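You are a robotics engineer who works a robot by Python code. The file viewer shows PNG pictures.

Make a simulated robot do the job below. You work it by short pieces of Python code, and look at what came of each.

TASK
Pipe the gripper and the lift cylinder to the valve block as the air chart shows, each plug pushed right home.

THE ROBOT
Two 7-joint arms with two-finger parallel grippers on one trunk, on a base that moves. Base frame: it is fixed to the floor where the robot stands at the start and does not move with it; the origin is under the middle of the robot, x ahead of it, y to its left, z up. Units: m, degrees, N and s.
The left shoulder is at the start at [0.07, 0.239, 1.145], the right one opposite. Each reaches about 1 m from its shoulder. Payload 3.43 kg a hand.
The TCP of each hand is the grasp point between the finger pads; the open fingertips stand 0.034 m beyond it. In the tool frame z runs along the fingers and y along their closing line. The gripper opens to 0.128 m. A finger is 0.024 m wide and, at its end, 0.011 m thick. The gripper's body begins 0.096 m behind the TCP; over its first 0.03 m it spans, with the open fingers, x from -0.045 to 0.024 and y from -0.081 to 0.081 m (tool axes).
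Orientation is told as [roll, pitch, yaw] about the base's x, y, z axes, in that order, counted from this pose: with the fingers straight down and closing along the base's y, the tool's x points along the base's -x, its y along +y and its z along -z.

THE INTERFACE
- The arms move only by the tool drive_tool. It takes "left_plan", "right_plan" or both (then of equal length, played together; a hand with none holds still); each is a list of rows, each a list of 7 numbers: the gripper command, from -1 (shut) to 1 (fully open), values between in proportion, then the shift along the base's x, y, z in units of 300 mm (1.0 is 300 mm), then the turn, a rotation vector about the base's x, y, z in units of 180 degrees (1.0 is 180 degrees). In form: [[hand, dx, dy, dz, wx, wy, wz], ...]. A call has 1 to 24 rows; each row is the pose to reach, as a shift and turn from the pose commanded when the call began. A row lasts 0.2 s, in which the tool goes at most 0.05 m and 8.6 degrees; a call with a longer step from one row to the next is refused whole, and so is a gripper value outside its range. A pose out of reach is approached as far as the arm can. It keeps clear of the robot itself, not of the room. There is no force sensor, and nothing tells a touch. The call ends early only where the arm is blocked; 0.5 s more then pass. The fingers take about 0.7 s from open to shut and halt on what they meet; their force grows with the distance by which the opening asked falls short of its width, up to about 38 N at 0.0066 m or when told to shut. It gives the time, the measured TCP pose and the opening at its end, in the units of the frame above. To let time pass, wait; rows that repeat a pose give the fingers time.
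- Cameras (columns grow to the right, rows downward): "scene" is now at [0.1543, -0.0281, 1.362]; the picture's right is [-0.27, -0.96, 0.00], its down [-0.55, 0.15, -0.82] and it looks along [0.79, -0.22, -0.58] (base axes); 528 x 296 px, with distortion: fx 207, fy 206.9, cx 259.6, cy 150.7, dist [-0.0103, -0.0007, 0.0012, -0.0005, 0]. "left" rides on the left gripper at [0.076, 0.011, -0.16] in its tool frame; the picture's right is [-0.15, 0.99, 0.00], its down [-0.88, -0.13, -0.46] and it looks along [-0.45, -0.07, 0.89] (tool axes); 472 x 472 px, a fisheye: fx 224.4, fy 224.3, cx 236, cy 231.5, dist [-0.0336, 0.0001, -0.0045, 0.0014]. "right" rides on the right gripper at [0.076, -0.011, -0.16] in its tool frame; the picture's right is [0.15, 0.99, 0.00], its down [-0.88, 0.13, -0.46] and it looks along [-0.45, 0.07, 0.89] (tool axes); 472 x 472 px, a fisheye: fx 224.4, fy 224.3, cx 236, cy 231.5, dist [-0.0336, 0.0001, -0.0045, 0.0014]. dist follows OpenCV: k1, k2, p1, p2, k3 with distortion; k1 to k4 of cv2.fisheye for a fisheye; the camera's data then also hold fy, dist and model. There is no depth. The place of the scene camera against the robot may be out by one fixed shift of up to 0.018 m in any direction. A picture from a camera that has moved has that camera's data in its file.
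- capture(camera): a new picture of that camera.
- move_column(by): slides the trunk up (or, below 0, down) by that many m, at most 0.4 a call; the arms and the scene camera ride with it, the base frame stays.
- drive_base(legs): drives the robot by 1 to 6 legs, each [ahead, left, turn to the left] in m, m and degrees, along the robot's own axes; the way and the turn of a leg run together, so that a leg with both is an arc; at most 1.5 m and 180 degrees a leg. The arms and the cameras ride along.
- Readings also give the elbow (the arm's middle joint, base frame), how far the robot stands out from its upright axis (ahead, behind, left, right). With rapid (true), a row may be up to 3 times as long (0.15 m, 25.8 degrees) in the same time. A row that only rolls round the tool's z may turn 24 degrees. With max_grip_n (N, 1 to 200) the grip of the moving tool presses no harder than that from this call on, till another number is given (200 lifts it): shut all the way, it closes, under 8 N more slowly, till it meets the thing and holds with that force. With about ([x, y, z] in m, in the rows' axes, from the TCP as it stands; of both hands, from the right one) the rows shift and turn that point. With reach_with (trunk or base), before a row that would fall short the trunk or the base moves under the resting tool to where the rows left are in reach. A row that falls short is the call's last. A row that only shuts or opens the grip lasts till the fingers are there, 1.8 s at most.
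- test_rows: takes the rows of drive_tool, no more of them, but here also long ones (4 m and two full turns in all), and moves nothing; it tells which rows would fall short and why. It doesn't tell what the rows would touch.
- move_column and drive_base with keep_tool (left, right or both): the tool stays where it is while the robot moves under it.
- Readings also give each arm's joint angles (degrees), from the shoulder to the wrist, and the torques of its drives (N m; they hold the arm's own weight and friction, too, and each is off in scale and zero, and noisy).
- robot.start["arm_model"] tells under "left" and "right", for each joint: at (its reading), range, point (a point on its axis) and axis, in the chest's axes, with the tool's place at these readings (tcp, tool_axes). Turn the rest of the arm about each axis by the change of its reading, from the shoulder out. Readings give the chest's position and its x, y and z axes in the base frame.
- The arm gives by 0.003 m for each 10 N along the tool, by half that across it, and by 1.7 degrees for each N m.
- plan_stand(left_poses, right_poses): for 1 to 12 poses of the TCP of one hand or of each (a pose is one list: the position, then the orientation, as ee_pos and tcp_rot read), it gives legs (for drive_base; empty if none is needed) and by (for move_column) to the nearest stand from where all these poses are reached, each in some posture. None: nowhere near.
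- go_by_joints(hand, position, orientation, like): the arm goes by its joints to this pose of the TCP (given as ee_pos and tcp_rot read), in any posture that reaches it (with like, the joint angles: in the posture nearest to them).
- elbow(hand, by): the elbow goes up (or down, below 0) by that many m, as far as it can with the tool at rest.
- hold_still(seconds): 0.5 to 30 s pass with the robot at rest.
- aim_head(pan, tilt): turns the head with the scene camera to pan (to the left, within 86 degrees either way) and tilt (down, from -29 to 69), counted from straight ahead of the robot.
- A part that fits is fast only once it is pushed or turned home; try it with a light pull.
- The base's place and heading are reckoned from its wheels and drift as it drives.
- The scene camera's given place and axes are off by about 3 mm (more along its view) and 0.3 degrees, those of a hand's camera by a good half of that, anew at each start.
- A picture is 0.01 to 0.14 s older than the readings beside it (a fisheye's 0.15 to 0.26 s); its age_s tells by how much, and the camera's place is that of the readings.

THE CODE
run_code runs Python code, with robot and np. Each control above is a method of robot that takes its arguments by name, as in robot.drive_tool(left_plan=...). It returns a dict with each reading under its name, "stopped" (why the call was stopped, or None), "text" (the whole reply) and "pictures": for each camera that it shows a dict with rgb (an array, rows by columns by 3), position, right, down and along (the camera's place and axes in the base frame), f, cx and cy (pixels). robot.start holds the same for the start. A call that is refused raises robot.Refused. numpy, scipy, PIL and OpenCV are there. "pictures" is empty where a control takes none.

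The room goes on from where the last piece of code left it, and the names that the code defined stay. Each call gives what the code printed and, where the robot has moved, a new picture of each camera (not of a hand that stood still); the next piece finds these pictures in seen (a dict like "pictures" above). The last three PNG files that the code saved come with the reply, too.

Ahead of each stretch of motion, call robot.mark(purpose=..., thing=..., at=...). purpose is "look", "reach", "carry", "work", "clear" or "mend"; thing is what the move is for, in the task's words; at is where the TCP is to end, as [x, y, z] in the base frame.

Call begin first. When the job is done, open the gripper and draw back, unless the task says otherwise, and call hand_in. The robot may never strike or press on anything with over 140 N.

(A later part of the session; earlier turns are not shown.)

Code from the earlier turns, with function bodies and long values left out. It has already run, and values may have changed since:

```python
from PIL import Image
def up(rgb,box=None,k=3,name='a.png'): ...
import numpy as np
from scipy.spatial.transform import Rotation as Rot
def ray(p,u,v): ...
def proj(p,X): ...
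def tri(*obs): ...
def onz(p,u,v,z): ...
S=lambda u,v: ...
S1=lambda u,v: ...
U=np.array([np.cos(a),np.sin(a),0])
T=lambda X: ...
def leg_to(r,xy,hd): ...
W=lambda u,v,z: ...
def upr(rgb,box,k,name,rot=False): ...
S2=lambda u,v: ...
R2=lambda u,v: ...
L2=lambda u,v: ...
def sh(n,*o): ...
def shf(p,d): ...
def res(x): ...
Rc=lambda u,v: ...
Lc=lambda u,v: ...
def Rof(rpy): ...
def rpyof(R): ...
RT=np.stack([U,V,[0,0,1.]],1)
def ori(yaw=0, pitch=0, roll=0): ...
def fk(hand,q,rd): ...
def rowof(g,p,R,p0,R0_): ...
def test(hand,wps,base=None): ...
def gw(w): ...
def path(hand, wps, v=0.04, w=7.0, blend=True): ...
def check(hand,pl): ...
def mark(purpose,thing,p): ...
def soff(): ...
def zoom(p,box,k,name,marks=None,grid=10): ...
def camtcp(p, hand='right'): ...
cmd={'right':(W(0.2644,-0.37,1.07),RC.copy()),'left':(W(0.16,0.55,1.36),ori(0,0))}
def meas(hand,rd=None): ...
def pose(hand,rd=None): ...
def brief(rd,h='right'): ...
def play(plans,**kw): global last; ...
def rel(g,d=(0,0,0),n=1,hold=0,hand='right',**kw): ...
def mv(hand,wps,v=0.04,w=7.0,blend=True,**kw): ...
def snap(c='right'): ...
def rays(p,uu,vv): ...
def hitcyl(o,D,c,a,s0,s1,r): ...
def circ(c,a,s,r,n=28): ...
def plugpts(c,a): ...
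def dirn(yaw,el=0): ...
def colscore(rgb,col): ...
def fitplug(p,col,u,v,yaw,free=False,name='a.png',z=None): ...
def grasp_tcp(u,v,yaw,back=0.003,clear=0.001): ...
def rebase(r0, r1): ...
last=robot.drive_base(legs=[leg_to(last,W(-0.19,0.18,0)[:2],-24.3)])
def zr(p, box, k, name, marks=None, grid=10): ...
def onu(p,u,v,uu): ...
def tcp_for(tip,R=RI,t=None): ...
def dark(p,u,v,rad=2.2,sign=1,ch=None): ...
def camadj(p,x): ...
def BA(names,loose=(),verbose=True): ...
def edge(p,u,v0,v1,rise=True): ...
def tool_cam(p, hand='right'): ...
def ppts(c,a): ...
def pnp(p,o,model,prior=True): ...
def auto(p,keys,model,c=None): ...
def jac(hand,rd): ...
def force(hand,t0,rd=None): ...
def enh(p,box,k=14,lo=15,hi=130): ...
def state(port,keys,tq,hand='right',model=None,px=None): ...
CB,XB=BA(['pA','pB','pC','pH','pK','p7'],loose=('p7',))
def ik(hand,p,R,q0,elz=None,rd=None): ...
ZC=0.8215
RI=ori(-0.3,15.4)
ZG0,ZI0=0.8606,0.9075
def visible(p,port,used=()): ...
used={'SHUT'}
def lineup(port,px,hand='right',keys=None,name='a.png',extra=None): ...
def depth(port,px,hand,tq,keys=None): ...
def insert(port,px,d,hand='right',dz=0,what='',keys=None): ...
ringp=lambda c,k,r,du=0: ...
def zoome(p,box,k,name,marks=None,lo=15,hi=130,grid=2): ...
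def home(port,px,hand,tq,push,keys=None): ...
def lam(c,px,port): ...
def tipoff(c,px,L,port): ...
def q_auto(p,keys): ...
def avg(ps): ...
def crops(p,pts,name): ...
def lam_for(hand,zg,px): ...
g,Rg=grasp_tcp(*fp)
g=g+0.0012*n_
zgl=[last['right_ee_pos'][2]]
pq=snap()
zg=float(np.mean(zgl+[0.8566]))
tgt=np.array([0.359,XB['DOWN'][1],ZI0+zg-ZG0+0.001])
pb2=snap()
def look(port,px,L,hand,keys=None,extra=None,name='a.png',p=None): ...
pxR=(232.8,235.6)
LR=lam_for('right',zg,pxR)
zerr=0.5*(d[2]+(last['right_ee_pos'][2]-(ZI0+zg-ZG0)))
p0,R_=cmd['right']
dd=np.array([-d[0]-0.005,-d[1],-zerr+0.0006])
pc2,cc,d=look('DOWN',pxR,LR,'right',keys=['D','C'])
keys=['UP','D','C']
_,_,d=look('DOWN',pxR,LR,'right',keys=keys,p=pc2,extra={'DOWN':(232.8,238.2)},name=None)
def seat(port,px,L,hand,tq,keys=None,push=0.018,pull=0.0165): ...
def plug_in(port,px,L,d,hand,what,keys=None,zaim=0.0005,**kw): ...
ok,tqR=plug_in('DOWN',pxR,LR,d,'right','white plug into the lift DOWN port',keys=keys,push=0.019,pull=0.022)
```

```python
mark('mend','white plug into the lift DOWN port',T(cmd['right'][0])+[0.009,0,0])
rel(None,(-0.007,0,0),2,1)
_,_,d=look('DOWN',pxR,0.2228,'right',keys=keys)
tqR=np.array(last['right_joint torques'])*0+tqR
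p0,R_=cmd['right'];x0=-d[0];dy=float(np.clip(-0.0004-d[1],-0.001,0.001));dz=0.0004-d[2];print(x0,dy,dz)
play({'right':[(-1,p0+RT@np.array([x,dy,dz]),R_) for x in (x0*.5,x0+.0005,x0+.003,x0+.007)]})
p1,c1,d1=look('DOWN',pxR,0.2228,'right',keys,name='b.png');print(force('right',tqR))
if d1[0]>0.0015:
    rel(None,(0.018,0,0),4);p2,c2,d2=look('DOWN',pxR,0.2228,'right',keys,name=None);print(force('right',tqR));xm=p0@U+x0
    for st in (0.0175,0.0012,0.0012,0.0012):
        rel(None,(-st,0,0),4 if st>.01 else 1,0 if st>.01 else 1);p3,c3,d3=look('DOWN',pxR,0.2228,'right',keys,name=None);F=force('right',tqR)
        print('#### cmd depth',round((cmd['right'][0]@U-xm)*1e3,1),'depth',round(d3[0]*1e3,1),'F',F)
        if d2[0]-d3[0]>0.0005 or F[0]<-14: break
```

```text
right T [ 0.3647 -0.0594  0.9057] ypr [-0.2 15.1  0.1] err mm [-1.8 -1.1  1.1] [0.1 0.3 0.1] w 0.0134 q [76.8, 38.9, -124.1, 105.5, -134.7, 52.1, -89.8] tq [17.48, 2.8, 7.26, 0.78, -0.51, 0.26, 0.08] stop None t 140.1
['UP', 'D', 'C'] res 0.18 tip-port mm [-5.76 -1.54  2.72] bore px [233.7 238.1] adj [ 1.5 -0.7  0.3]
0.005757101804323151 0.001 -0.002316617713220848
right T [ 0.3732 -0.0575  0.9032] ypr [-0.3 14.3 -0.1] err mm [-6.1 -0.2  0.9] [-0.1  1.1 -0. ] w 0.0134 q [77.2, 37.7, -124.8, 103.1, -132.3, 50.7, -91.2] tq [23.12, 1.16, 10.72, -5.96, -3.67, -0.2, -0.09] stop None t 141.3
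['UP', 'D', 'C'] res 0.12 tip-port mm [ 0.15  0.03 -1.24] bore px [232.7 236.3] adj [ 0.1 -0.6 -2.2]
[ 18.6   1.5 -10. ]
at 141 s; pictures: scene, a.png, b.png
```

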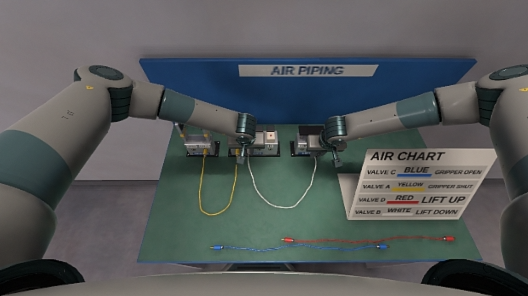

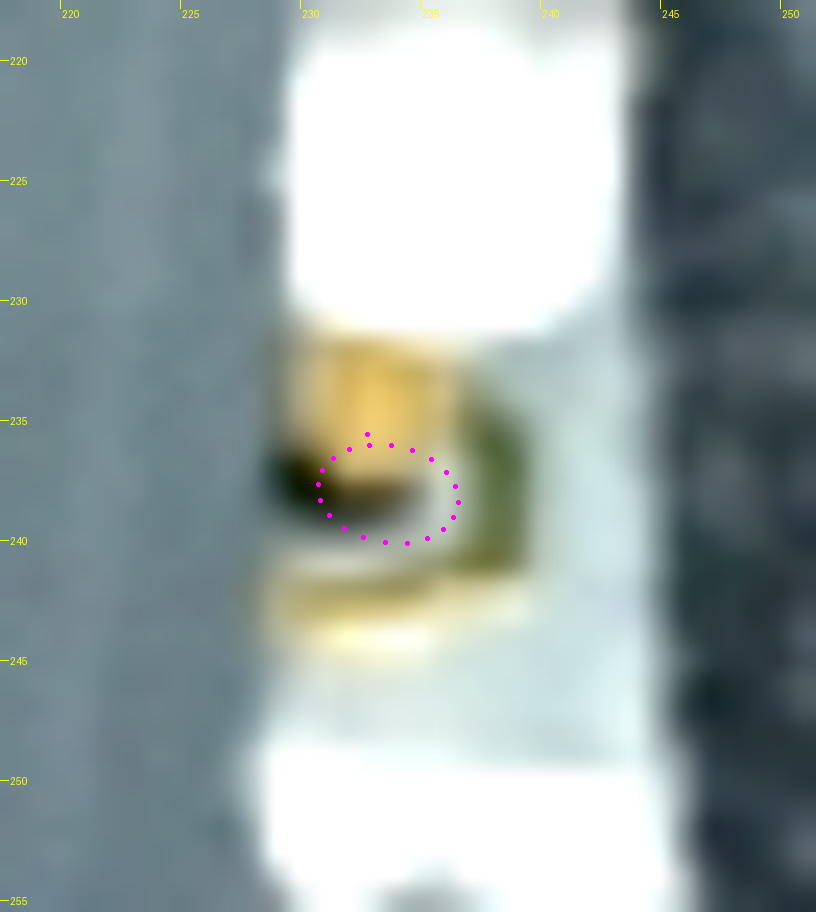

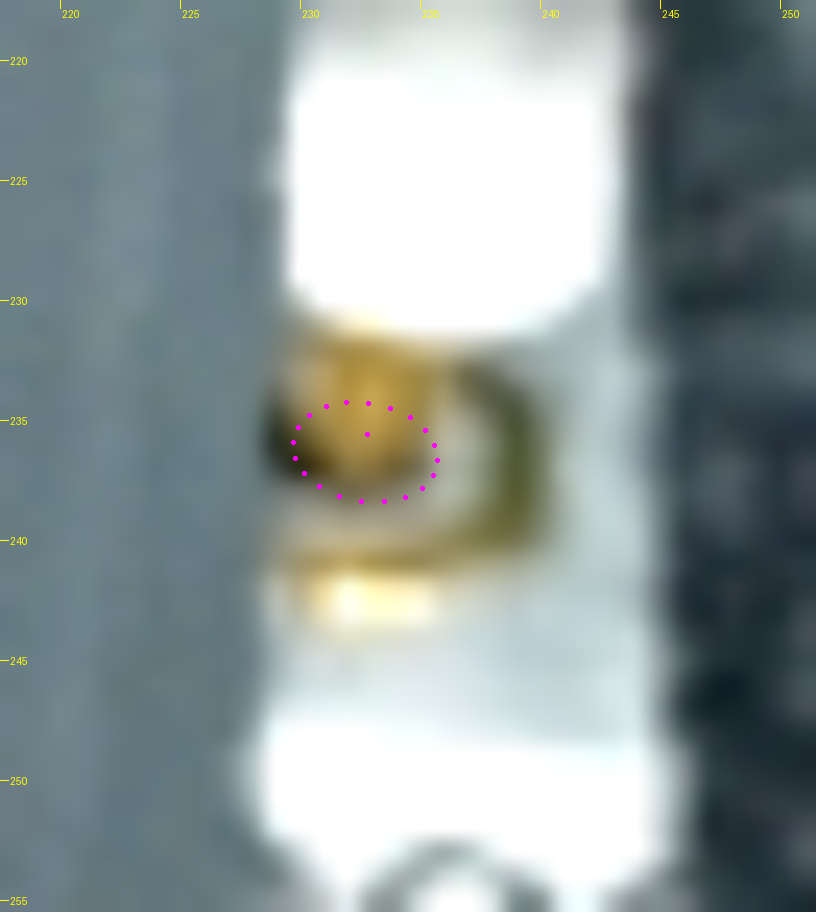

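```python
pm=cmd['right'][0].copy()
base_=p0+RT@np.array([0,0.0002,-0.0003])
play({'right':[(-1,base_+RT@np.array([x,0,0]),R_) for x in (0.007,0.003,0.003,0.0065,0.0095,0.012)]})
p1,c1,d1=look('DOWN',pxR,0.2228,'right',keys,name='b.png');print(force('right',tqR))
if d1[0]>0.0015:
    rel(None,(0.018,0,0),4);p2,c2,d2=look('DOWN',pxR,0.2228,'right',keys,name=None);print(force('right',tqR));xm=p0@U+0.005
    for st in (0.0175,0.0012,0.0012,0.0012):
        rel(None,(-st,0,0),4 if st>.01 else 1,0 if st>.01 else 1);p3,c3,d3=look('DOWN',pxR,0.2228,'right',keys,name=None);F=force('right',tqR)
        e=[(T(onz(c,*pxR,XB['DOWN'][2]))-XB['DOWN'])[0]*1e3 for c in(c2,c3)]
        print('#### cmd depth',round((cmd['right'][0]@U-xm)*1e3,1),'depth',np.round(e,2),'F',F)
        if e[0]-e[1]>0.5 or F[0]<-14: break
    Image.fromarray(np.hstack([enh(p,(218,192,254,252),hi=170) for p in (p2,p3)])).save('a.png')
```

```text
right T [ 0.3746 -0.0592  0.904 ] ypr [-0.3 14.6  0.1] err mm [-3.9 -1.1 -0.3] [0.1 0.8 0. ] w 0.0134 q [77.2, 37.9, -124.5, 103.2, -132.5, 50.7, -91.3] tq [21.46, 1.87, 9.4, -1.99, -1.81, -0.03, -0.04] stop None t 142.7
['UP', 'D', 'C'] res 0.1 tip-port mm [ 3.08 -0.46 -0.22] bore px [233.7 233.5] adj [ 0.8  0.  -0.6]
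[ 7.5  0.7 -1.7]
right T [ 0.384  -0.0587  0.9039] ypr [-0.3 13.6  0. ] err mm [-12.6  -0.6  -0.4] [0.  1.8 0. ] w 0.0134 q [77.9, 36.8, -124.7, 100.4, -128.5, 49.5, -94.6] tq [28.93, 0.27, 14.3, -11.94, -6.98, -0.8, 0.03] stop None t 143.9
['UP', 'D', 'C'] res 0.13 tip-port mm [12.39 -0.59 -0.21] bore px [235.1 226.3] adj [ 1.1 -0.5  0. ]
[ 36.1   2.  -16.5]
right T [ 0.3834 -0.0589  0.9027] ypr [-0.4 15.3 -0.2] err mm [ 4.3 -0.9 -1.6] [-0.2  0.1 -0.1] w 0.0134 q [77.0, 37.8, -124.1, 102.5, -133.1, 50.8, -91.4] tq [16.08, 1.48, 6.82, 4.26, 1.13, -0.09, -0.02] stop None t 144.9
['UP', 'D', 'C'] res 0.19 tip-port mm [12.56 -0.41 -0.32] bore px [234.9 226.4] adj [ 1.1 -0.  -1.4]
#### cmd depth 7.5 depth [12.21 12.26] F [-8.6  1.2  5.5]
right T [ 0.3832 -0.059   0.9026] ypr [-0.3 15.5 -0.1] err mm [ 5.4 -1.  -1.7] [-0.1 -0.1 -0. ] w 0.0134 q [76.8, 37.9, -124.0, 102.7, -133.8, 50.9, -91.0] tq [13.82, 1.95, 5.34, 6.84, 2.24, 0.03, 0.03] stop None t 145.4
['UP', 'D', 'C'] res 0.11 tip-port mm [12.36 -0.46 -0.08] bore px [234.9 226.5] adj [ 1.2 -0.9  0.4]
#### cmd depth 6.3 depth [12.21 12.29] F [-15.4   0.7   8.6]
at 145 s; pictures: scene, right, b.png, a.png
```

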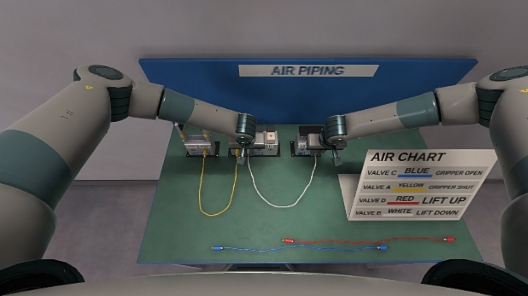

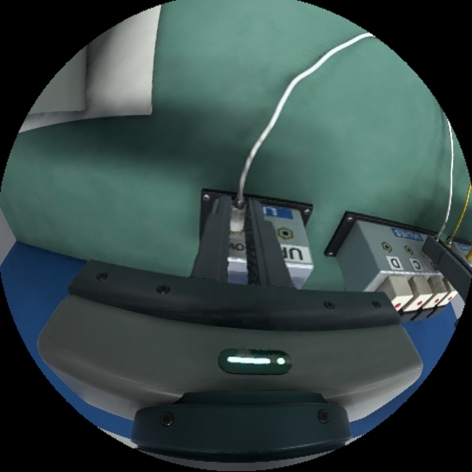

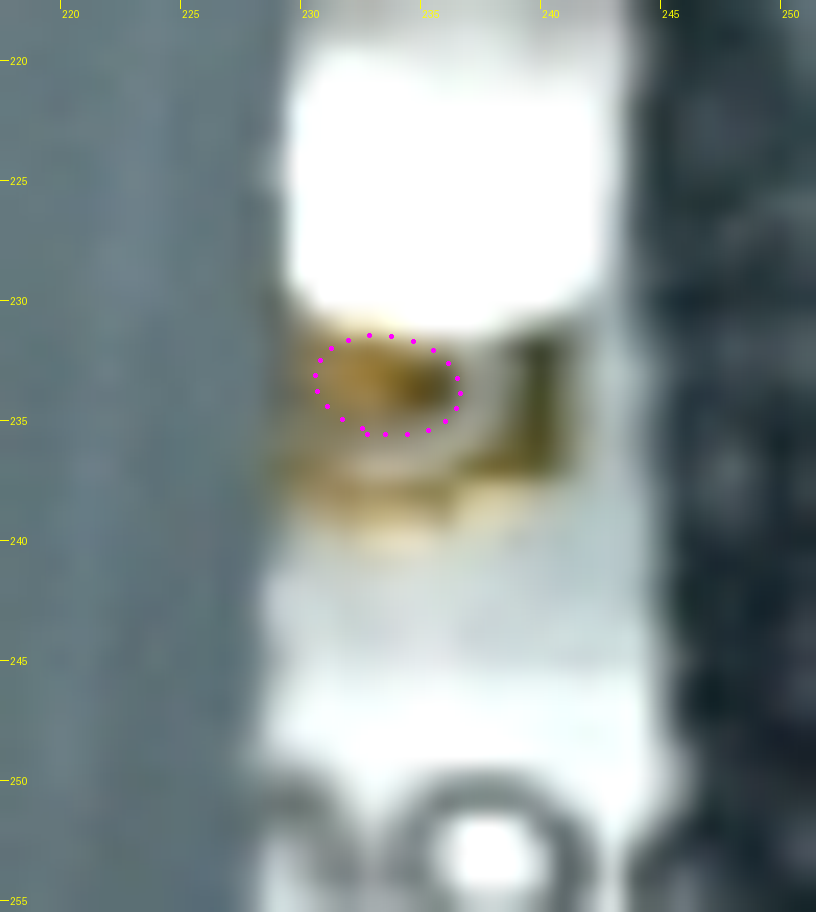

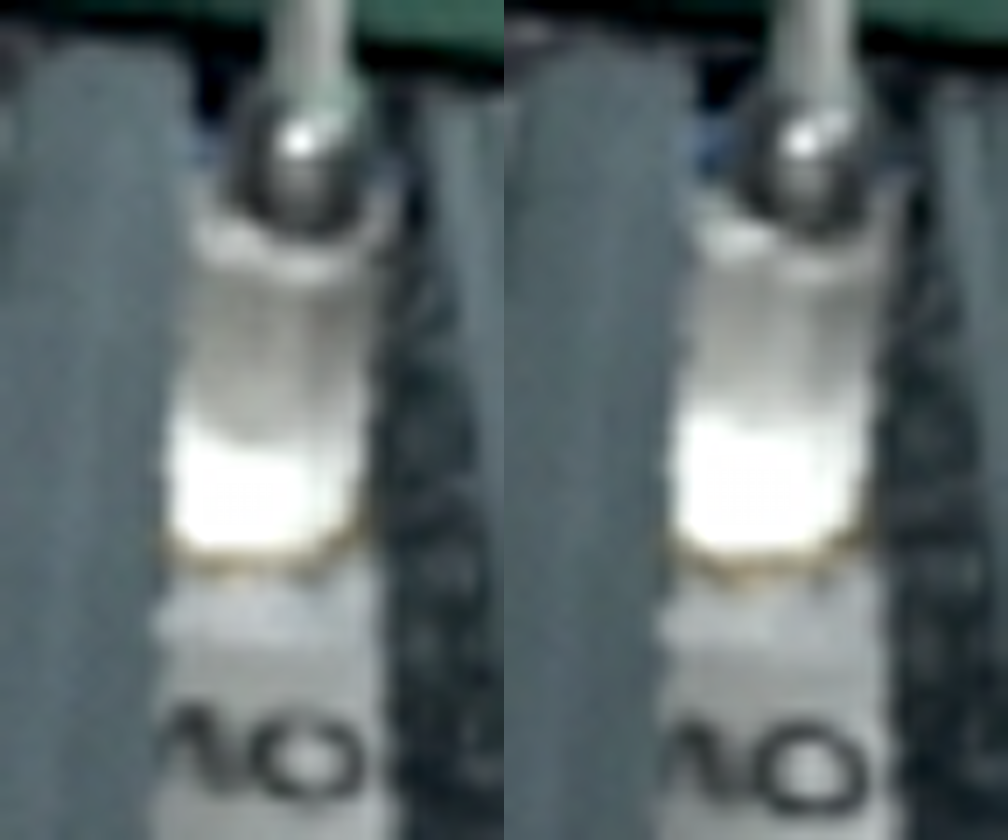

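```python
used.add('DOWN')
pR0=T(cmd['right'][0]);pL0=T(cmd['left'][0])
mark('clear','white plugs',pR0+[-0.01,0,0.05])
play({'right':[(gw(0.03),W(*(pR0+[0.006,0,0])),cmd['right'][1])]*3,'left':[(gw(0.03),W(*(pL0+[0.0,0,0])),cmd['left'][1])]*3})
pr1=snap();pl1=snap('left')
Image.fromarray(np.hstack([enh(p,(205,190,270,255),10,hi=170) for p in (pr1,pl1)])).save('b.png')
cmd['right']=(cmd['right'][0]+RT@np.array([-0.001,0,0]),cmd['right'][1]);cmd['left']=(cmd['left'][0]+RT@np.array([-0.001,0.001,0]),cmd['left'][1])
pR0=T(cmd['right'][0]);pL0=T(cmd['left'][0])
g,Rg=grasp_tcp(0.062,-0.512,-90)
mark('reach','red tube, right plug',g)
pr=path('right',[(pR0+[-0.012,0,0.045],cmd['right'][1],None,0.025),((0.27,-0.02,0.955),ori(-25,15)),((0.13,-0.04,0.935),ori(-80,15)),((0.075,-0.22,0.935),ori(-90,15)),((0.062,-0.46,0.92),Rg,gw(0.034)),(g+[0,0.004,0.04],Rg,None,0.025)])
pl=path('left',[(pL0+[-0.012,0,0.045],cmd['left'][1],None,0.025),((0.28,0.28,0.96),ori(30,15)),((0.12,0.33,0.94),ori(85,15),gw(0.034))])
if check('right',pr) and check('left',pl):
    play({'left':pl,'right':pr})
    pb=snap('right');fp=fitplug(pb,'red',0.062,-0.512,-90,z=ZC+.0075)
```

```text
right T [ 0.384  -0.0589  0.9039] ypr [-0.4 15.  -0.1] err mm [ 0.1 -0.9 -0.4] [-0.1  0.4 -0.1] w 0.0296 q [77.1, 37.7, -124.0, 102.3, -132.5, 50.7, -91.8] tq [18.63, 2.85, 7.28, 0.91, -0.5, 0.25, 0.09] stop None t 146.4
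left T [0.386  0.2176 0.9043] ypr [ 0.5 15.4  0.3] err mm [-1.4  1.2 -1.4] [0.3 0.  0.2] w 0.0296 q [72.6, 15.7, -116.8, 93.9, -129.3, 62.0, -83.3] tq [24.25, -0.38, 8.19, 2.39, -0.41, -0.06, 0.01] stop None t 146.4
right 26 every row is in reach
left 14 every row is in reach
left T [0.119  0.33   0.9393] ypr [84.9 15.1 -0.1] err mm [-1.   0.  -0.7] [ 0.1 -0.1 -0.1] w 0.0334 q [54.8, 28.8, -107.2, 130.7, -132.4, 101.5, 13.2] tq [16.94, 1.93, 5.48, 5.11, -0.04, 0.06, 0.02] stop None t 153.7
right T [ 0.0656 -0.496   0.8961] ypr [-89.9  14.6   0.1] err mm [ 3.6  1.1 -0.8] [ 0.4 -0.1  0.1] w 0.0335 q [51.9, 90.2, -112.1, 105.4, -134.2, 41.9, -45.7] tq [2.0, 14.55, 5.32, -0.97, -0.39, 0.35, 0.1] stop None t 153.7
plug [  63.61 -503.74  -89.91]
at 154 s; pictures: scene, right, left, b.png, a.png
```

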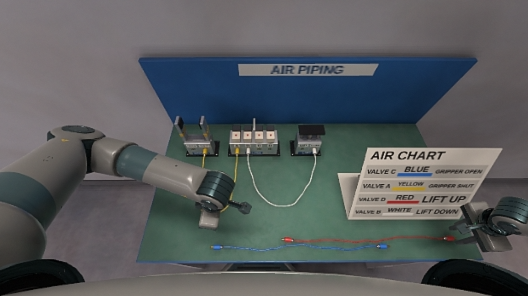

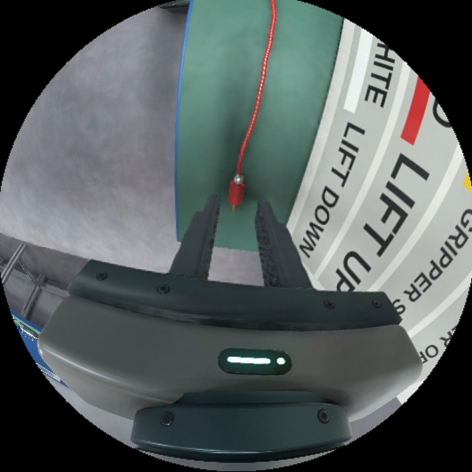

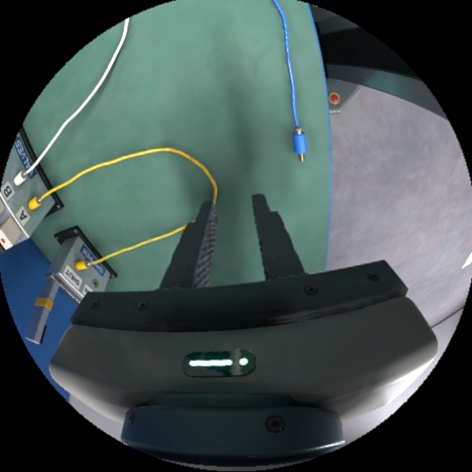

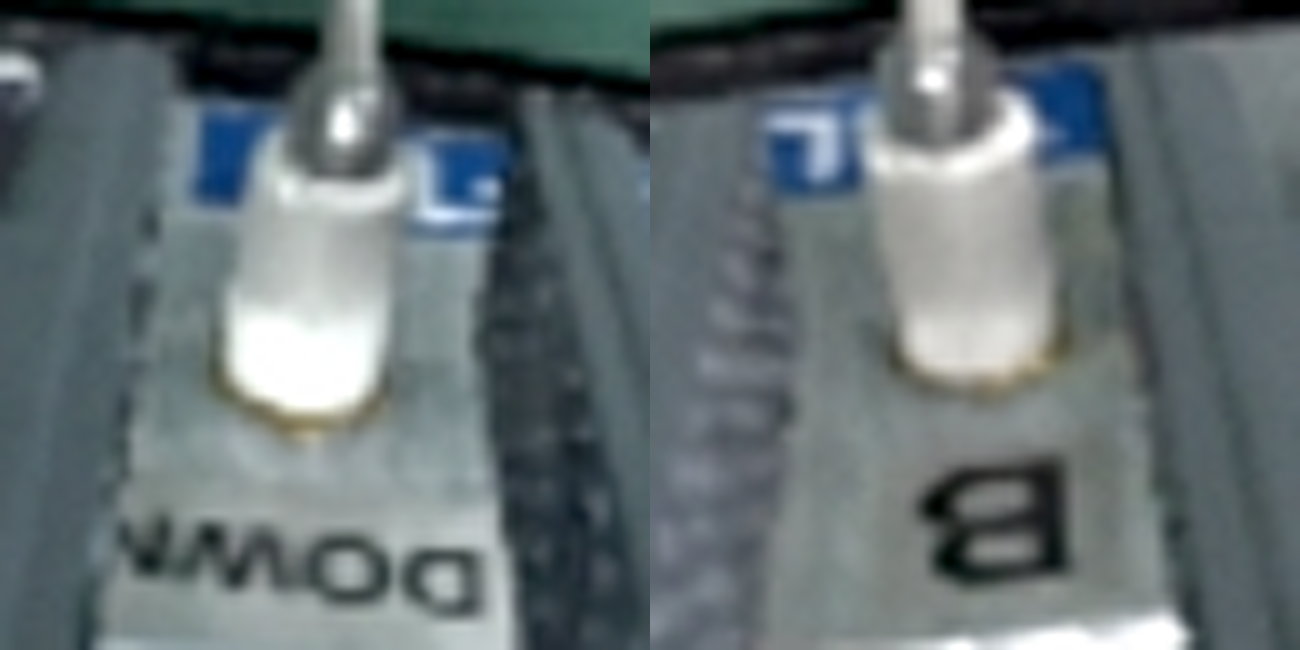

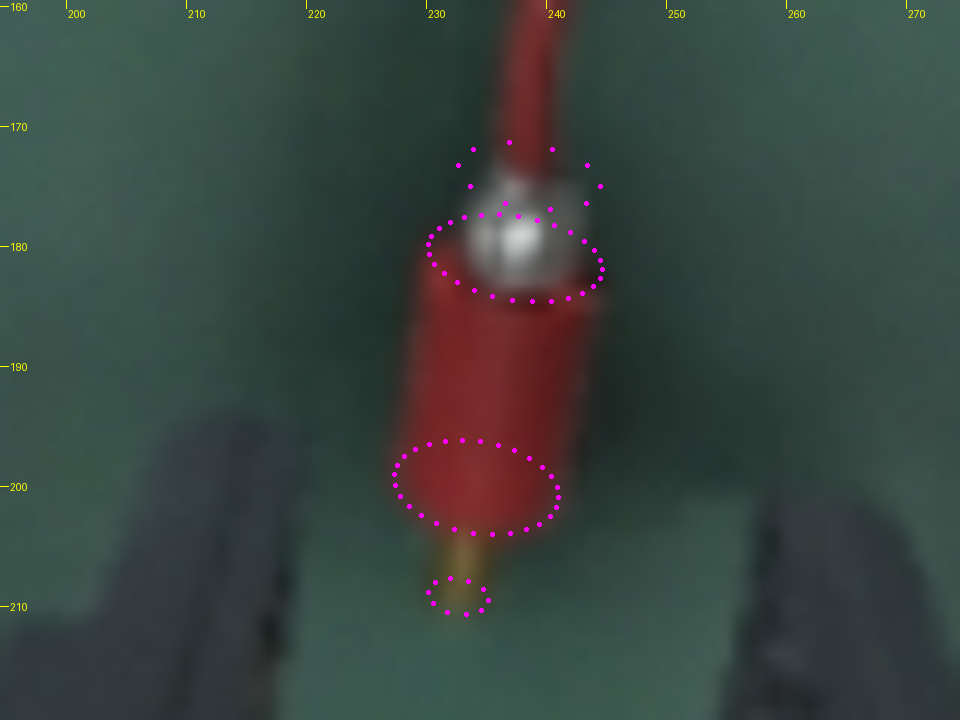

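```python
def pick(hand,fp,what,z=0.8566):
    e=RT.T@(meas(hand)[0]-cmd[hand][0]);g,Rg=grasp_tcp(*fp);g[2]=z;g[:2]-=0.8*e[:2]
    mark('reach',what,g)
    mv(hand,[(g+[0,0,0.018],Rg,gw(0.031),0.015),(g,Rg,gw(0.029),0.009)],blend=False)
    zs=[last[hand+'_ee_pos'][2]];p1=snap(hand)
    if zs[0]>z+0.0028:
        print('HIGH');zoom(p1,(195,170,275,250),11,'a.png');return g,Rg,None
    rel(-1,hand=hand);zs.append(last[hand+'_ee_pos'][2]);p2=snap(hand)
    zoome(p2,(212,190,262,250),15,'a.png',grid=5,hi=160);print(zs)
    return g,Rg,float(np.mean(zs))
g,Rg,zg=pick('right',fp,'red tube, right plug')
```

```text
right 4 every row is in reach
right T [ 0.0607 -0.4945  0.8554] ypr [-89.8  14.4  -0.2] err mm [ 0.  -0.8 -1.2] [0.6 0.2 0.1] w 0.0291 q [49.7, 84.8, -115.6, 100.0, -138.0, 37.3, -39.6] tq [2.01, 14.63, 4.03, -1.45, -0.21, 0.25, 0.1] stop None t 155.3
right T [ 0.0599 -0.4931  0.8575] ypr [-89.9  14.3  -0.3] err mm [-0.7  0.6  0.9] [0.7 0.3 0. ] w 0.0135 q [49.7, 84.9, -115.5, 100.1, -137.8, 37.4, -39.9] tq [3.25, 15.31, 4.12, -1.06, -0.15, 0.35, -0.04] stop None t 155.8
[0.8554, 0.8575]
at 156 s; pictures: scene, right, a.png
```

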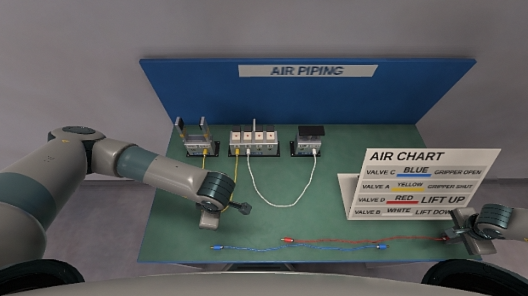

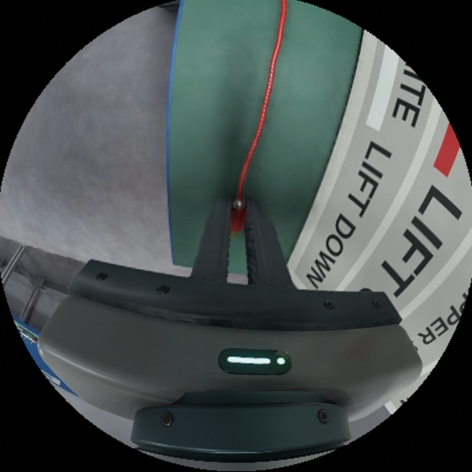

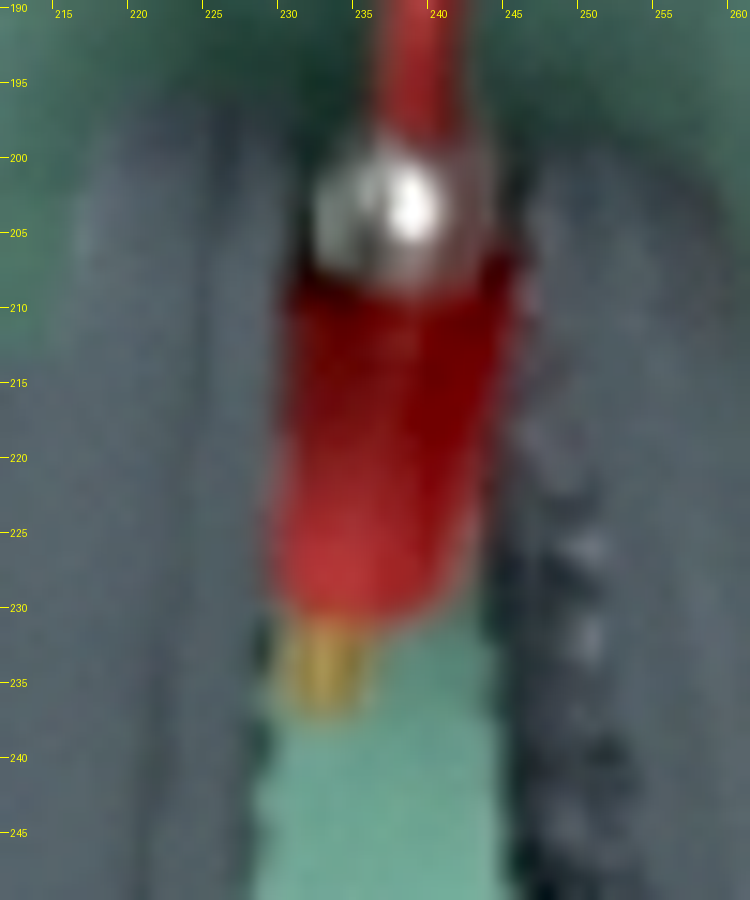

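```python
RI2=ori(-0.2,15.1)
tgt=np.array([0.364,XB['UP'][1]+0.0004,ZI0+zg-ZG0+0.0008])
mark('carry','red plug to the lift UP port',tgt)
mv('right',[(g+[0,0.005,0.04],Rg,None,0.02),((0.11,-0.42,1.10),ori(-80,15)),((0.26,-0.22,1.19),ori(-50,15)),((0.31,-0.03,1.13),ori(-15,15)),((0.315,-0.009,0.95),RI2,None,0.035),(tgt-[0.02,0,-0.002],RI2,None,0.02),(tgt,RI2,None,0.01)])
pxR=(232.8,235.7);LR=lam_for('right',zg,pxR)
pb2,_,d=look('UP',pxR,LR,'right',keys=['D','C'])
```

```text
right 30 every row is in reach
right T [ 0.3638 -0.0075  0.9052] ypr [-0.2 14.6  0.3] err mm [-0.2  0.8  1.1] [ 0.3  0.5 -0. ] w 0.0135 q [60.4, 37.9, -100.0, 104.7, -136.8, 66.9, -99.6] tq [16.54, 3.33, 8.2, 2.59, -0.53, 0.13, 0.05] stop None t 162.8
['D', 'C'] res 0.09 tip-port mm [-8.16  2.04  0.59] bore px [229.8 240.9] adj [ 0.8  0.  -0.5]
at 163 s; pictures: scene, right, a.png
```

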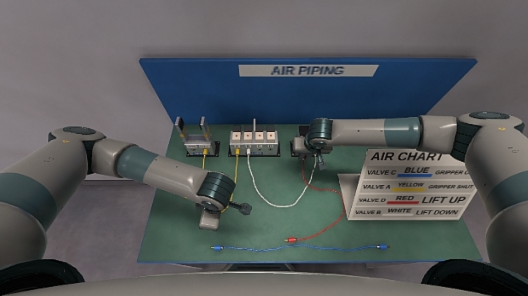

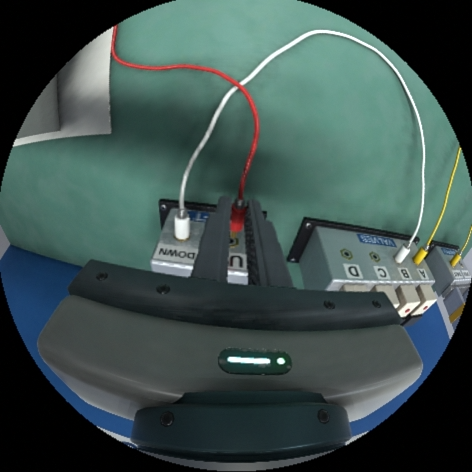

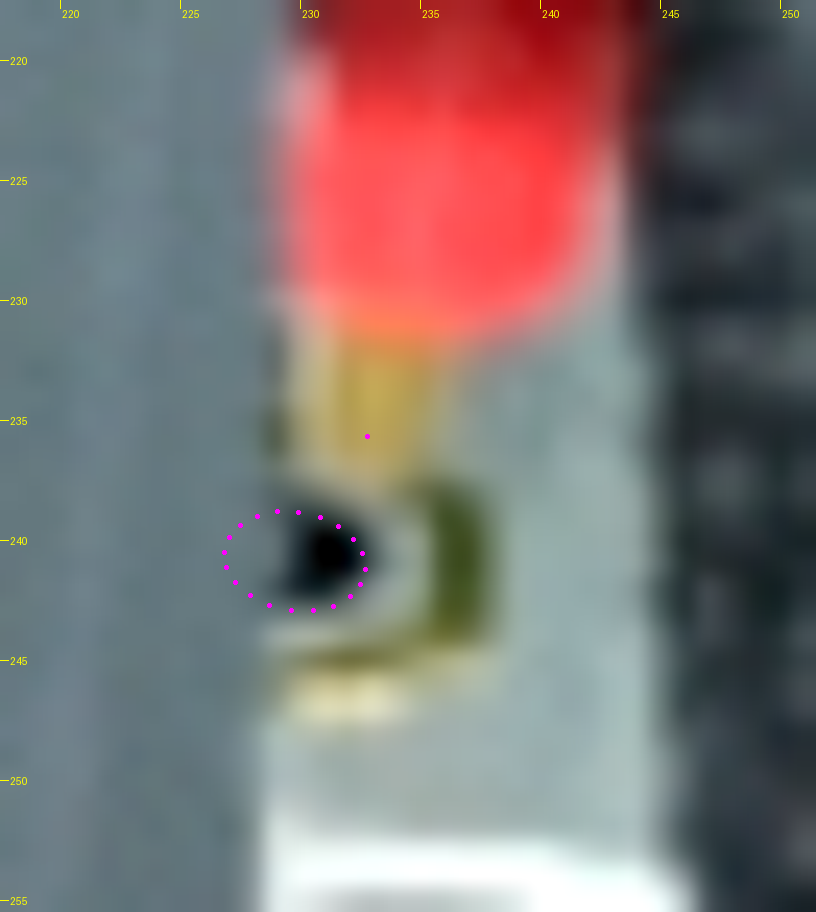

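```python
_,_,d=look('UP',pxR,LR,'right',keys=['D','C'],extra={'UP':(230.2,240.6)},p=pb2,name=None)
p0,R_=cmd['right'];dd=np.array([-d[0]-0.004,-d[1],-0.0003])
play({'right':[(-1,p0+RT@(dd*[k,1,1]),R_) for k in (.6,1)]})
pc2,cc,d=look('UP',pxR,LR,'right',keys=['D','C'])
```

```text
['D', 'C'] res 0.12 tip-port mm [-8.34  1.65  1.14] bore px [230.2 240.7] adj [ 0.6 -0.3  0. ]
right T [ 0.3692 -0.0099  0.9041] ypr [-0.2 14.6  0.3] err mm [0.8 0.2 0.3] [ 0.3  0.5 -0. ] w 0.0135 q [60.6, 38.0, -99.9, 103.9, -136.3, 66.3, -100.4] tq [17.05, 4.11, 8.02, 2.63, -0.44, 0.15, -0.01] stop None t 164.0
['D', 'C'] res 0.07 tip-port mm [-2.94 -0.26  0.86] bore px [232.7 237.3] adj [ 0.9  0.1 -0.3]
at 164 s; pictures: scene, right, a.png
```

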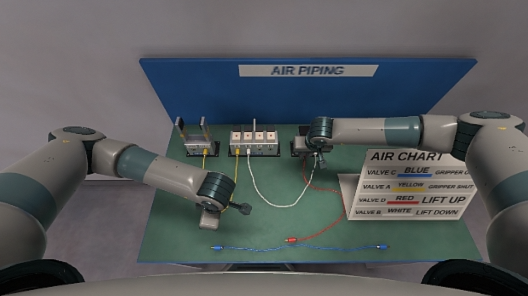

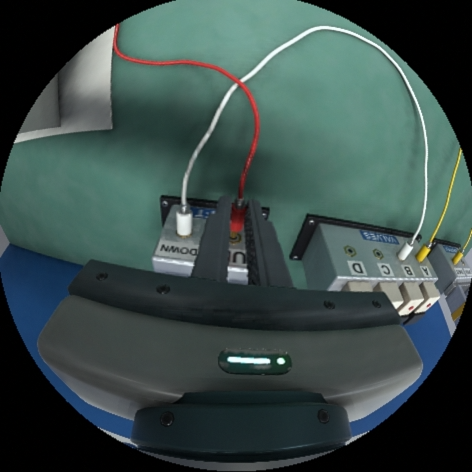

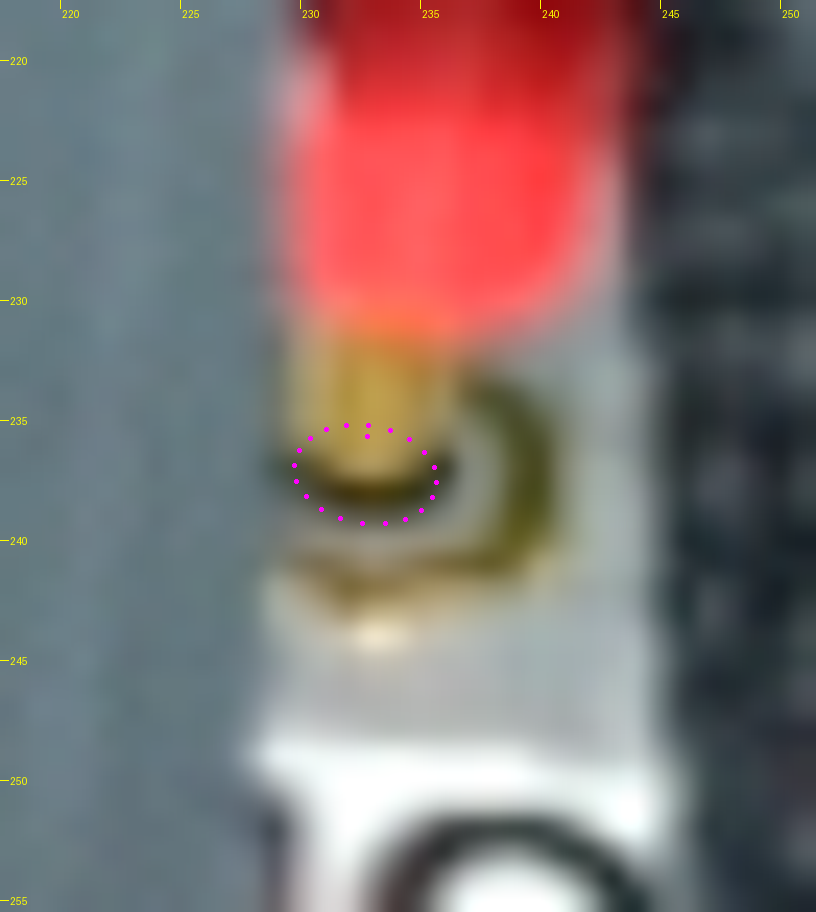

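```python
ok,tqR=plug_in('UP',pxR,LR,np.array([-0.003,-0.0003,0.0006]),'right','red plug into the lift UP port',keys=['D','C'],push=0.018,pull=0.016);print(ok)
```

```text
right T [ 0.377  -0.0088  0.9048] ypr [-0.1 14.4  0.3] err mm [-0.3  0.9  1.1] [0.3 0.7 0.1] w 0.0135 q [61.0, 37.4, -99.7, 102.1, -135.2, 65.7, -101.7] tq [18.88, 4.2, 9.23, 0.97, -1.77, 0.16, 0.09] stop None t 165.5
['D', 'C'] res 0.08 tip-port mm [ 4.99  0.45 -0.17] bore px [233. 232.] adj [ 0.1 -0.2 -1.3]
F [ 5.4 -0.6 -1.5]
right T [ 0.3834 -0.0101  0.9042] ypr [-0.1 13.5  0.3] err mm [-11.9  -0.4   0.5] [0.3 1.6 0.1] w 0.0135 q [61.6, 36.6, -99.6, 99.6, -132.5, 64.9, -104.1] tq [26.93, 4.35, 14.6, -6.59, -6.92, -0.79, 0.04] stop None t 166.6
['D', 'C'] res 0.06 tip-port mm [11.84 -0.57  0.77] bore px [235.1 226.1] adj [ 0.1 -0.1 -0.8]
>>> pushed F [ 29.5  -1.  -10.4] lam 0.2233
right T [ 0.3836 -0.0103  0.9038] ypr [ 0.  14.9  0.4] err mm [ 4.3 -0.6  0.1] [0.4 0.2 0.2] w 0.0135 q [61.0, 37.4, -99.6, 101.7, -135.5, 65.4, -101.9] tq [14.99, 4.52, 6.91, 4.71, 1.28, 0.55, 0.06] stop None t 167.6
['D', 'C'] res 0.06 tip-port mm [12.02 -0.57  0.5 ] bore px [235.  226.3] adj [ 1.2 -1.2 -0.8]
>>> pulled F [-8.1 -0.7  4.3] lam 0.2229
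depth pushed, pulled 12.5 12.5
True
at 168 s; pictures: scene, right, a.png
```

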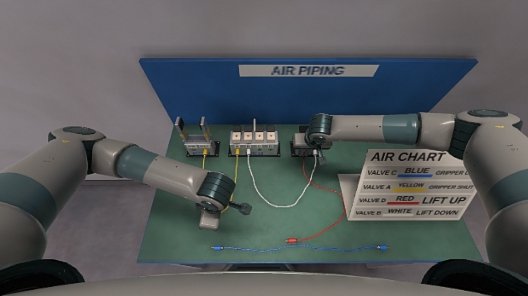

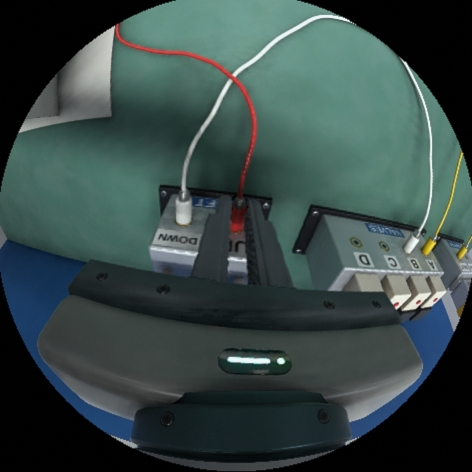

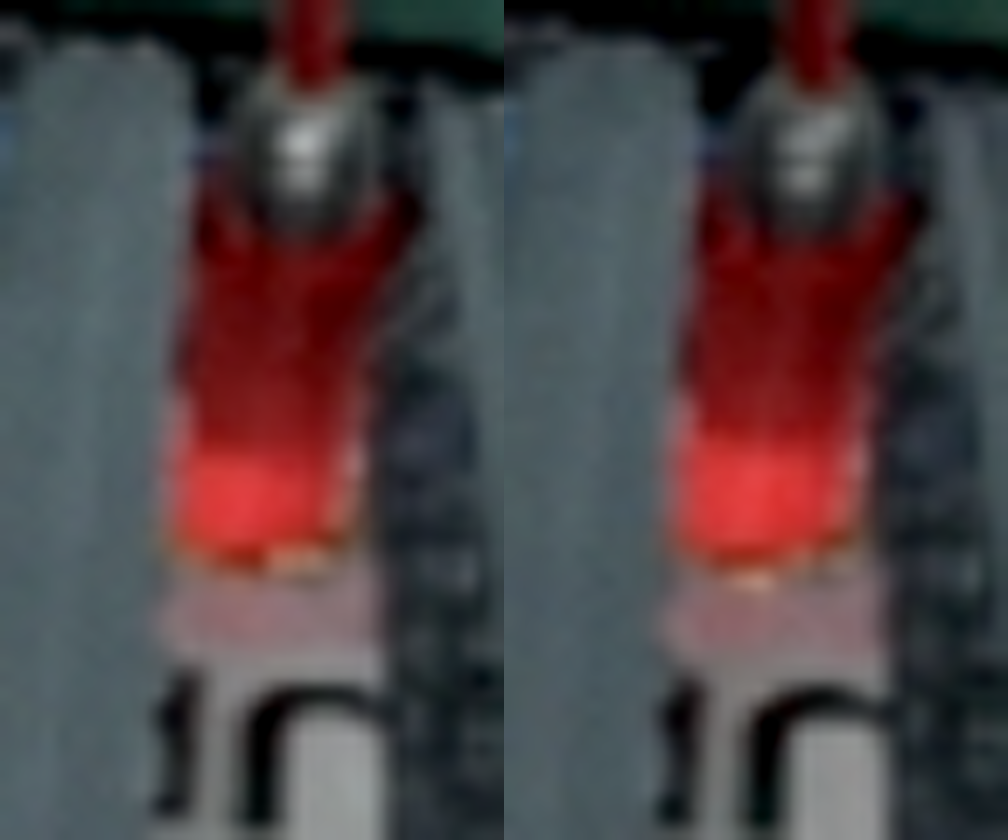

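```python
used.add('UP')
pl1=snap('left');X=T(onz(pl1,299.5,145,ZC+.0075));fpL=fitplug(pl1,'blue',X[0],X[1],90,z=ZC+.0075,name='b.png')
pR0=T(cmd['right'][0])
mark('clear','red plug in the lift UP port',pR0+[-0.01,0,0.05])
rel(gw(0.03),(0.0045,0,0),1,1);pr1=snap();zoom(pr1,(160,185,270,255),9,'c.png')
pR0=T(cmd['right'][0])
g,Rg=grasp_tcp(0.038,-0.255,-90);gL,RL=grasp_tcp(*fpL)
mark('reach','blue tube, both plugs',g)
pr=path('right',[(pR0+[-0.012,0,0.045],cmd['right'][1],None,0.025),((0.27,-0.01,0.955),ori(-25,15)),((0.13,-0.06,0.935),ori(-80,15)),((0.045,-0.21,0.915),ori(-90,15),gw(0.034)),(g+[0,0.004,0.04],Rg,None,0.025)])
pl=path('left',[(gL+[0,-0.004,0.04],RL,None,0.02)])
if check('right',pr) and check('left',pl):
    play({'left':pl,'right':pr})
    pb=snap('right');fp=fitplug(pb,'blue',0.038,-0.255,-90,z=ZC+.0075)
    pa=snap('left');fpL=fitplug(pa,'blue',*fpL,z=ZC+.0075,name='b.png')
```

```text
plug [ 35.95 314.73  89.42]
right T [ 0.3845 -0.0105  0.9021] ypr [-0.  14.9  0. ] err mm [ 0.7 -0.8 -1.6] [0.  0.2 0.2] w 0.0297 q [61.2, 36.9, -99.6, 101.1, -135.3, 65.7, -102.1] tq [17.65, 3.53, 8.08, 2.75, -0.38, 0.19, 0.05] stop None t 168.5
right 20 every row is in reach
left 5 every row is in reach
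left T [0.0344 0.299  0.8969] ypr [89.  15.1  0.1] err mm [-1.4 -0.9 -0. ] [ 0.1  0.1 -0.4] w 0.0334 q [49.8, 20.4, -117.5, 129.6, -137.6, 100.8, 29.8] tq [14.44, 0.91, 5.24, 6.63, -0.02, 0.07, 0.03] stop None t 173.8
right T [ 0.0372 -0.2396  0.8977] ypr [-89.6  14.4   0.1] err mm [-0.8  0.5  0.8] [ 0.6 -0.1  0.4] w 0.0335 q [26.3, 72.0, -90.6, 133.8, -154.9, 78.8, -12.1] tq [3.45, 14.64, 4.08, 5.17, -0.03, 0.42, 0.05] stop None t 173.8
plug [  38.95 -254.96  -90.33]
plug [ 37.72 314.85  89.03]
at 174 s; pictures: scene, right, left, c.png, a.png, b.png
```

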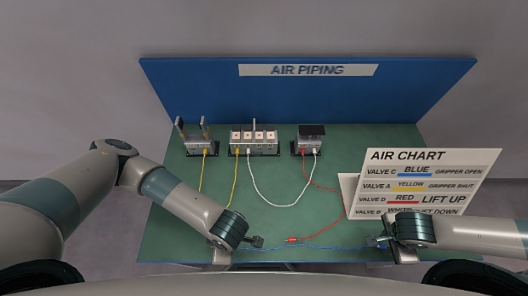

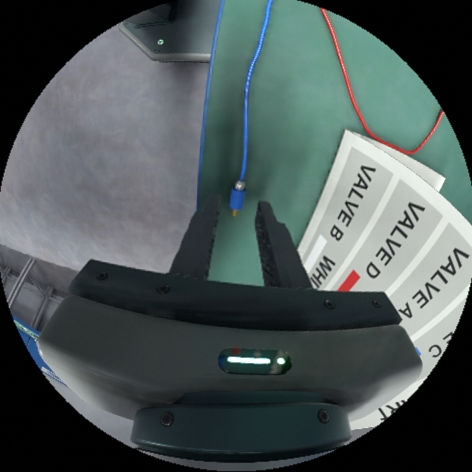

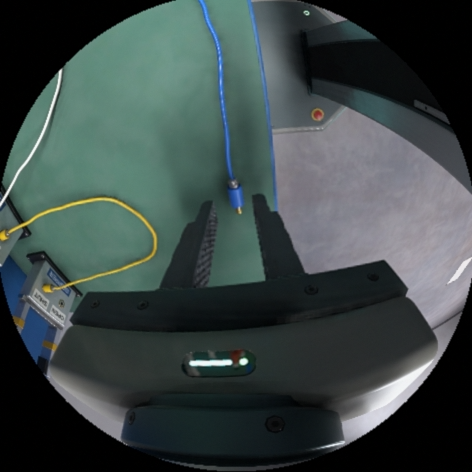

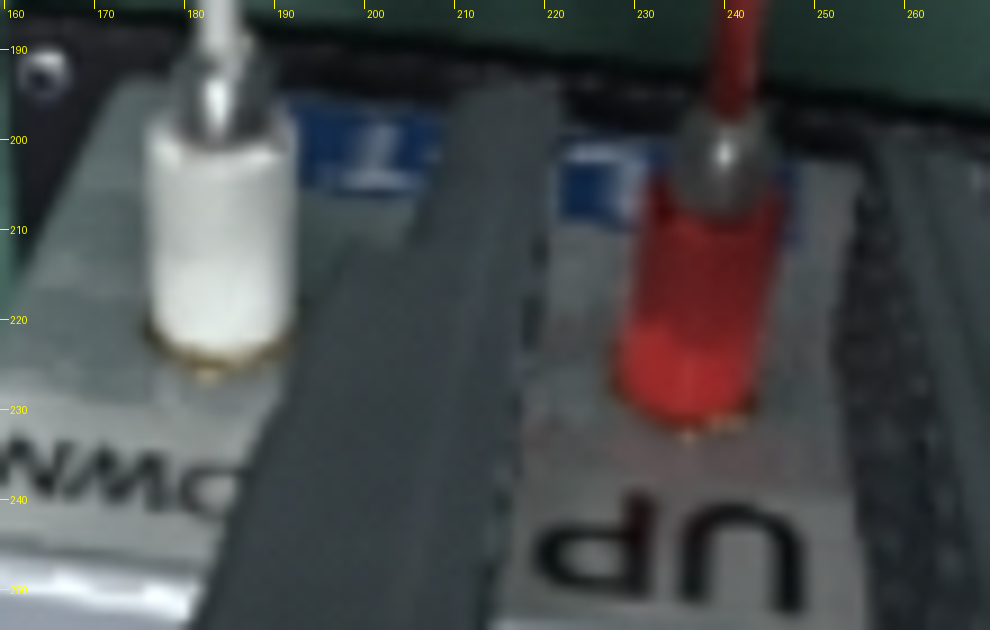

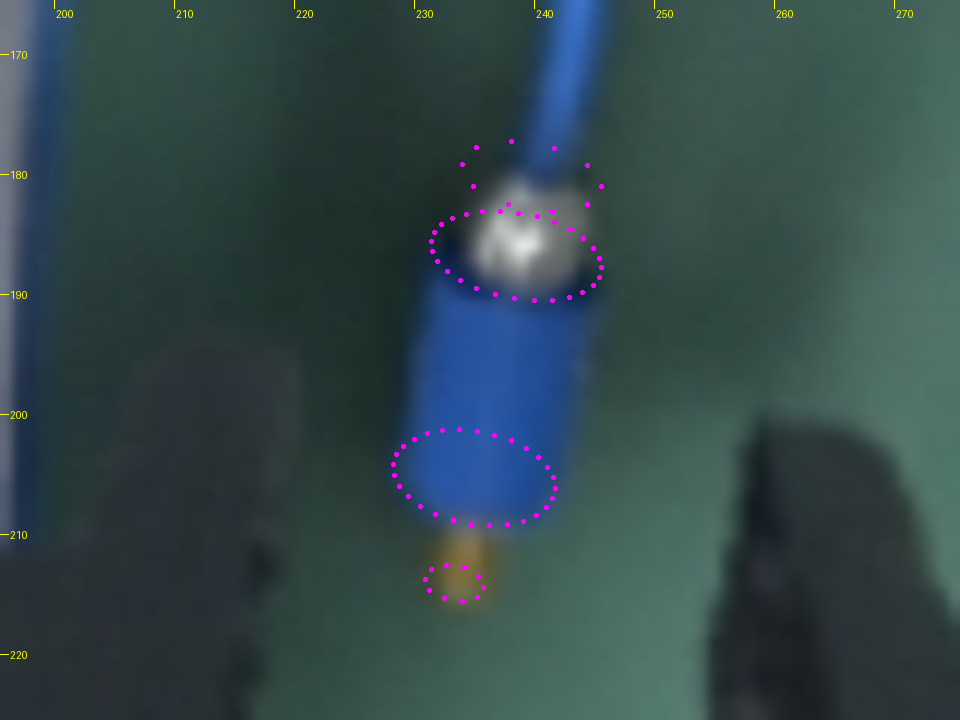

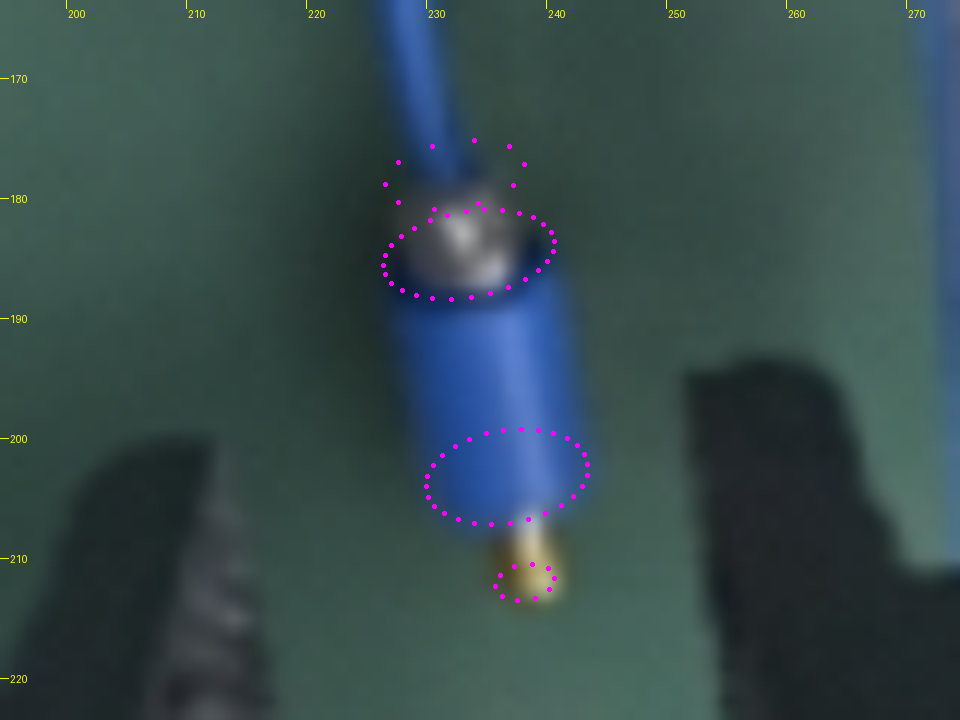

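```python
def path2(wr,wl,v=0.04,w=7.0,blend=True):
    # both hands on common timing
    dur=[]
    for h,wp in(('right',wr),('left',wl)):
        p,R=cmd[h];d=[]
        for a in wp:
            q=W(*a[0]);d.append(max(np.linalg.norm(q-p)/(a[3] if len(a)>3 else v),np.degrees(Rot.from_matrix(a[1]@R.T).magnitude())/w,1));p,R=q,a[1]
        dur.append(d)
    dur=np.max(dur,0);out={}
    for h,wp in(('right',wr),('left',wl)):
        p=cmd[h][0];w2=[]
        for a,t in zip(wp,dur):
            q=W(*a[0]);w2.append((a[0],a[1],a[2] if len(a)>2 else None,max(np.linalg.norm(q-p),1e-9)/t));p=q
        out[h]=path(h,w2,v,w,blend)
    return out
G={}
for h,f_,z in(('right',fp,0.8564),('left',fpL,0.8568)):
    e=RT.T@(meas(h)[0]-cmd[h][0]);g,Rg=grasp_tcp(*f_);g[2]=z;g[:2]-=0.7*e[:2];G[h]=(g,Rg)
wp={h:[(G[h][0]+[0,0,0.018],G[h][1],gw(0.031),0.015),(G[h][0],G[h][1],gw(0.029),0.009)] for h in G}
pp=path2(wp['right'],wp['left'],blend=False);play(pp)
zs={h:[last[h+'_ee_pos'][2]] for h in G}
play({h:[(-1,*cmd[h])] for h in G})
for h in G: zs[h].append(last[h+'_ee_pos'][2])
print(zs);qr=snap('right');ql=snap('left')
zoome(qr,(212,190,262,250),15,'a.png',grid=5,hi=160);zoome(ql,(212,190,262,250),15,'b.png',grid=5,hi=160)
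```

```text
right T [ 0.0405 -0.2446  0.8573] ypr [-90.1  14.5  -0.1] err mm [ 1.  -0.2  0.9] [0.5 0.1 0.2] w 0.0293 q [25.9, 69.2, -92.6, 127.0, -156.2, 74.6, -11.8] tq [3.68, 15.05, 3.65, 5.11, -0.04, 0.32, 0.05] stop None t 175.2
left T [0.0375 0.3038 0.8557] ypr [89.  15.3 -0.2] err mm [-1.  -0.8 -1.1] [ 0.3 -0.2  0. ] w 0.0297 q [47.7, 20.8, -119.5, 123.5, -141.4, 96.2, 27.0] tq [13.34, 0.6, 4.13, 6.63, -0.01, 0.16, -0.01] stop None t 175.2
right T [ 0.0404 -0.2444  0.8574] ypr [-90.   14.4  -0.2] err mm [ 0.8 -0.   1. ] [0.6 0.2 0.3] w 0.0136 q [25.9, 69.2, -92.6, 127.0, -156.0, 74.5, -11.9] tq [3.37, 14.98, 3.57, 4.99, -0.24, 0.31, 0.04] stop None t 176.1
left T [0.0378 0.3034 0.8563] ypr [89.3 14.9 -0.1] err mm [-0.7 -1.1 -0.5] [-0.1 -0.1  0.2] w 0.0132 q [47.8, 21.1, -119.4, 123.6, -141.4, 95.9, 26.8] tq [14.1, 0.6, 4.68, 6.21, 0.02, 0.06, -0.03] stop None t 176.1
{'right': [0.8573, 0.8574], 'left': [0.8557, 0.8563]}
at 176 s; pictures: scene, right, left, a.png, b.png
```

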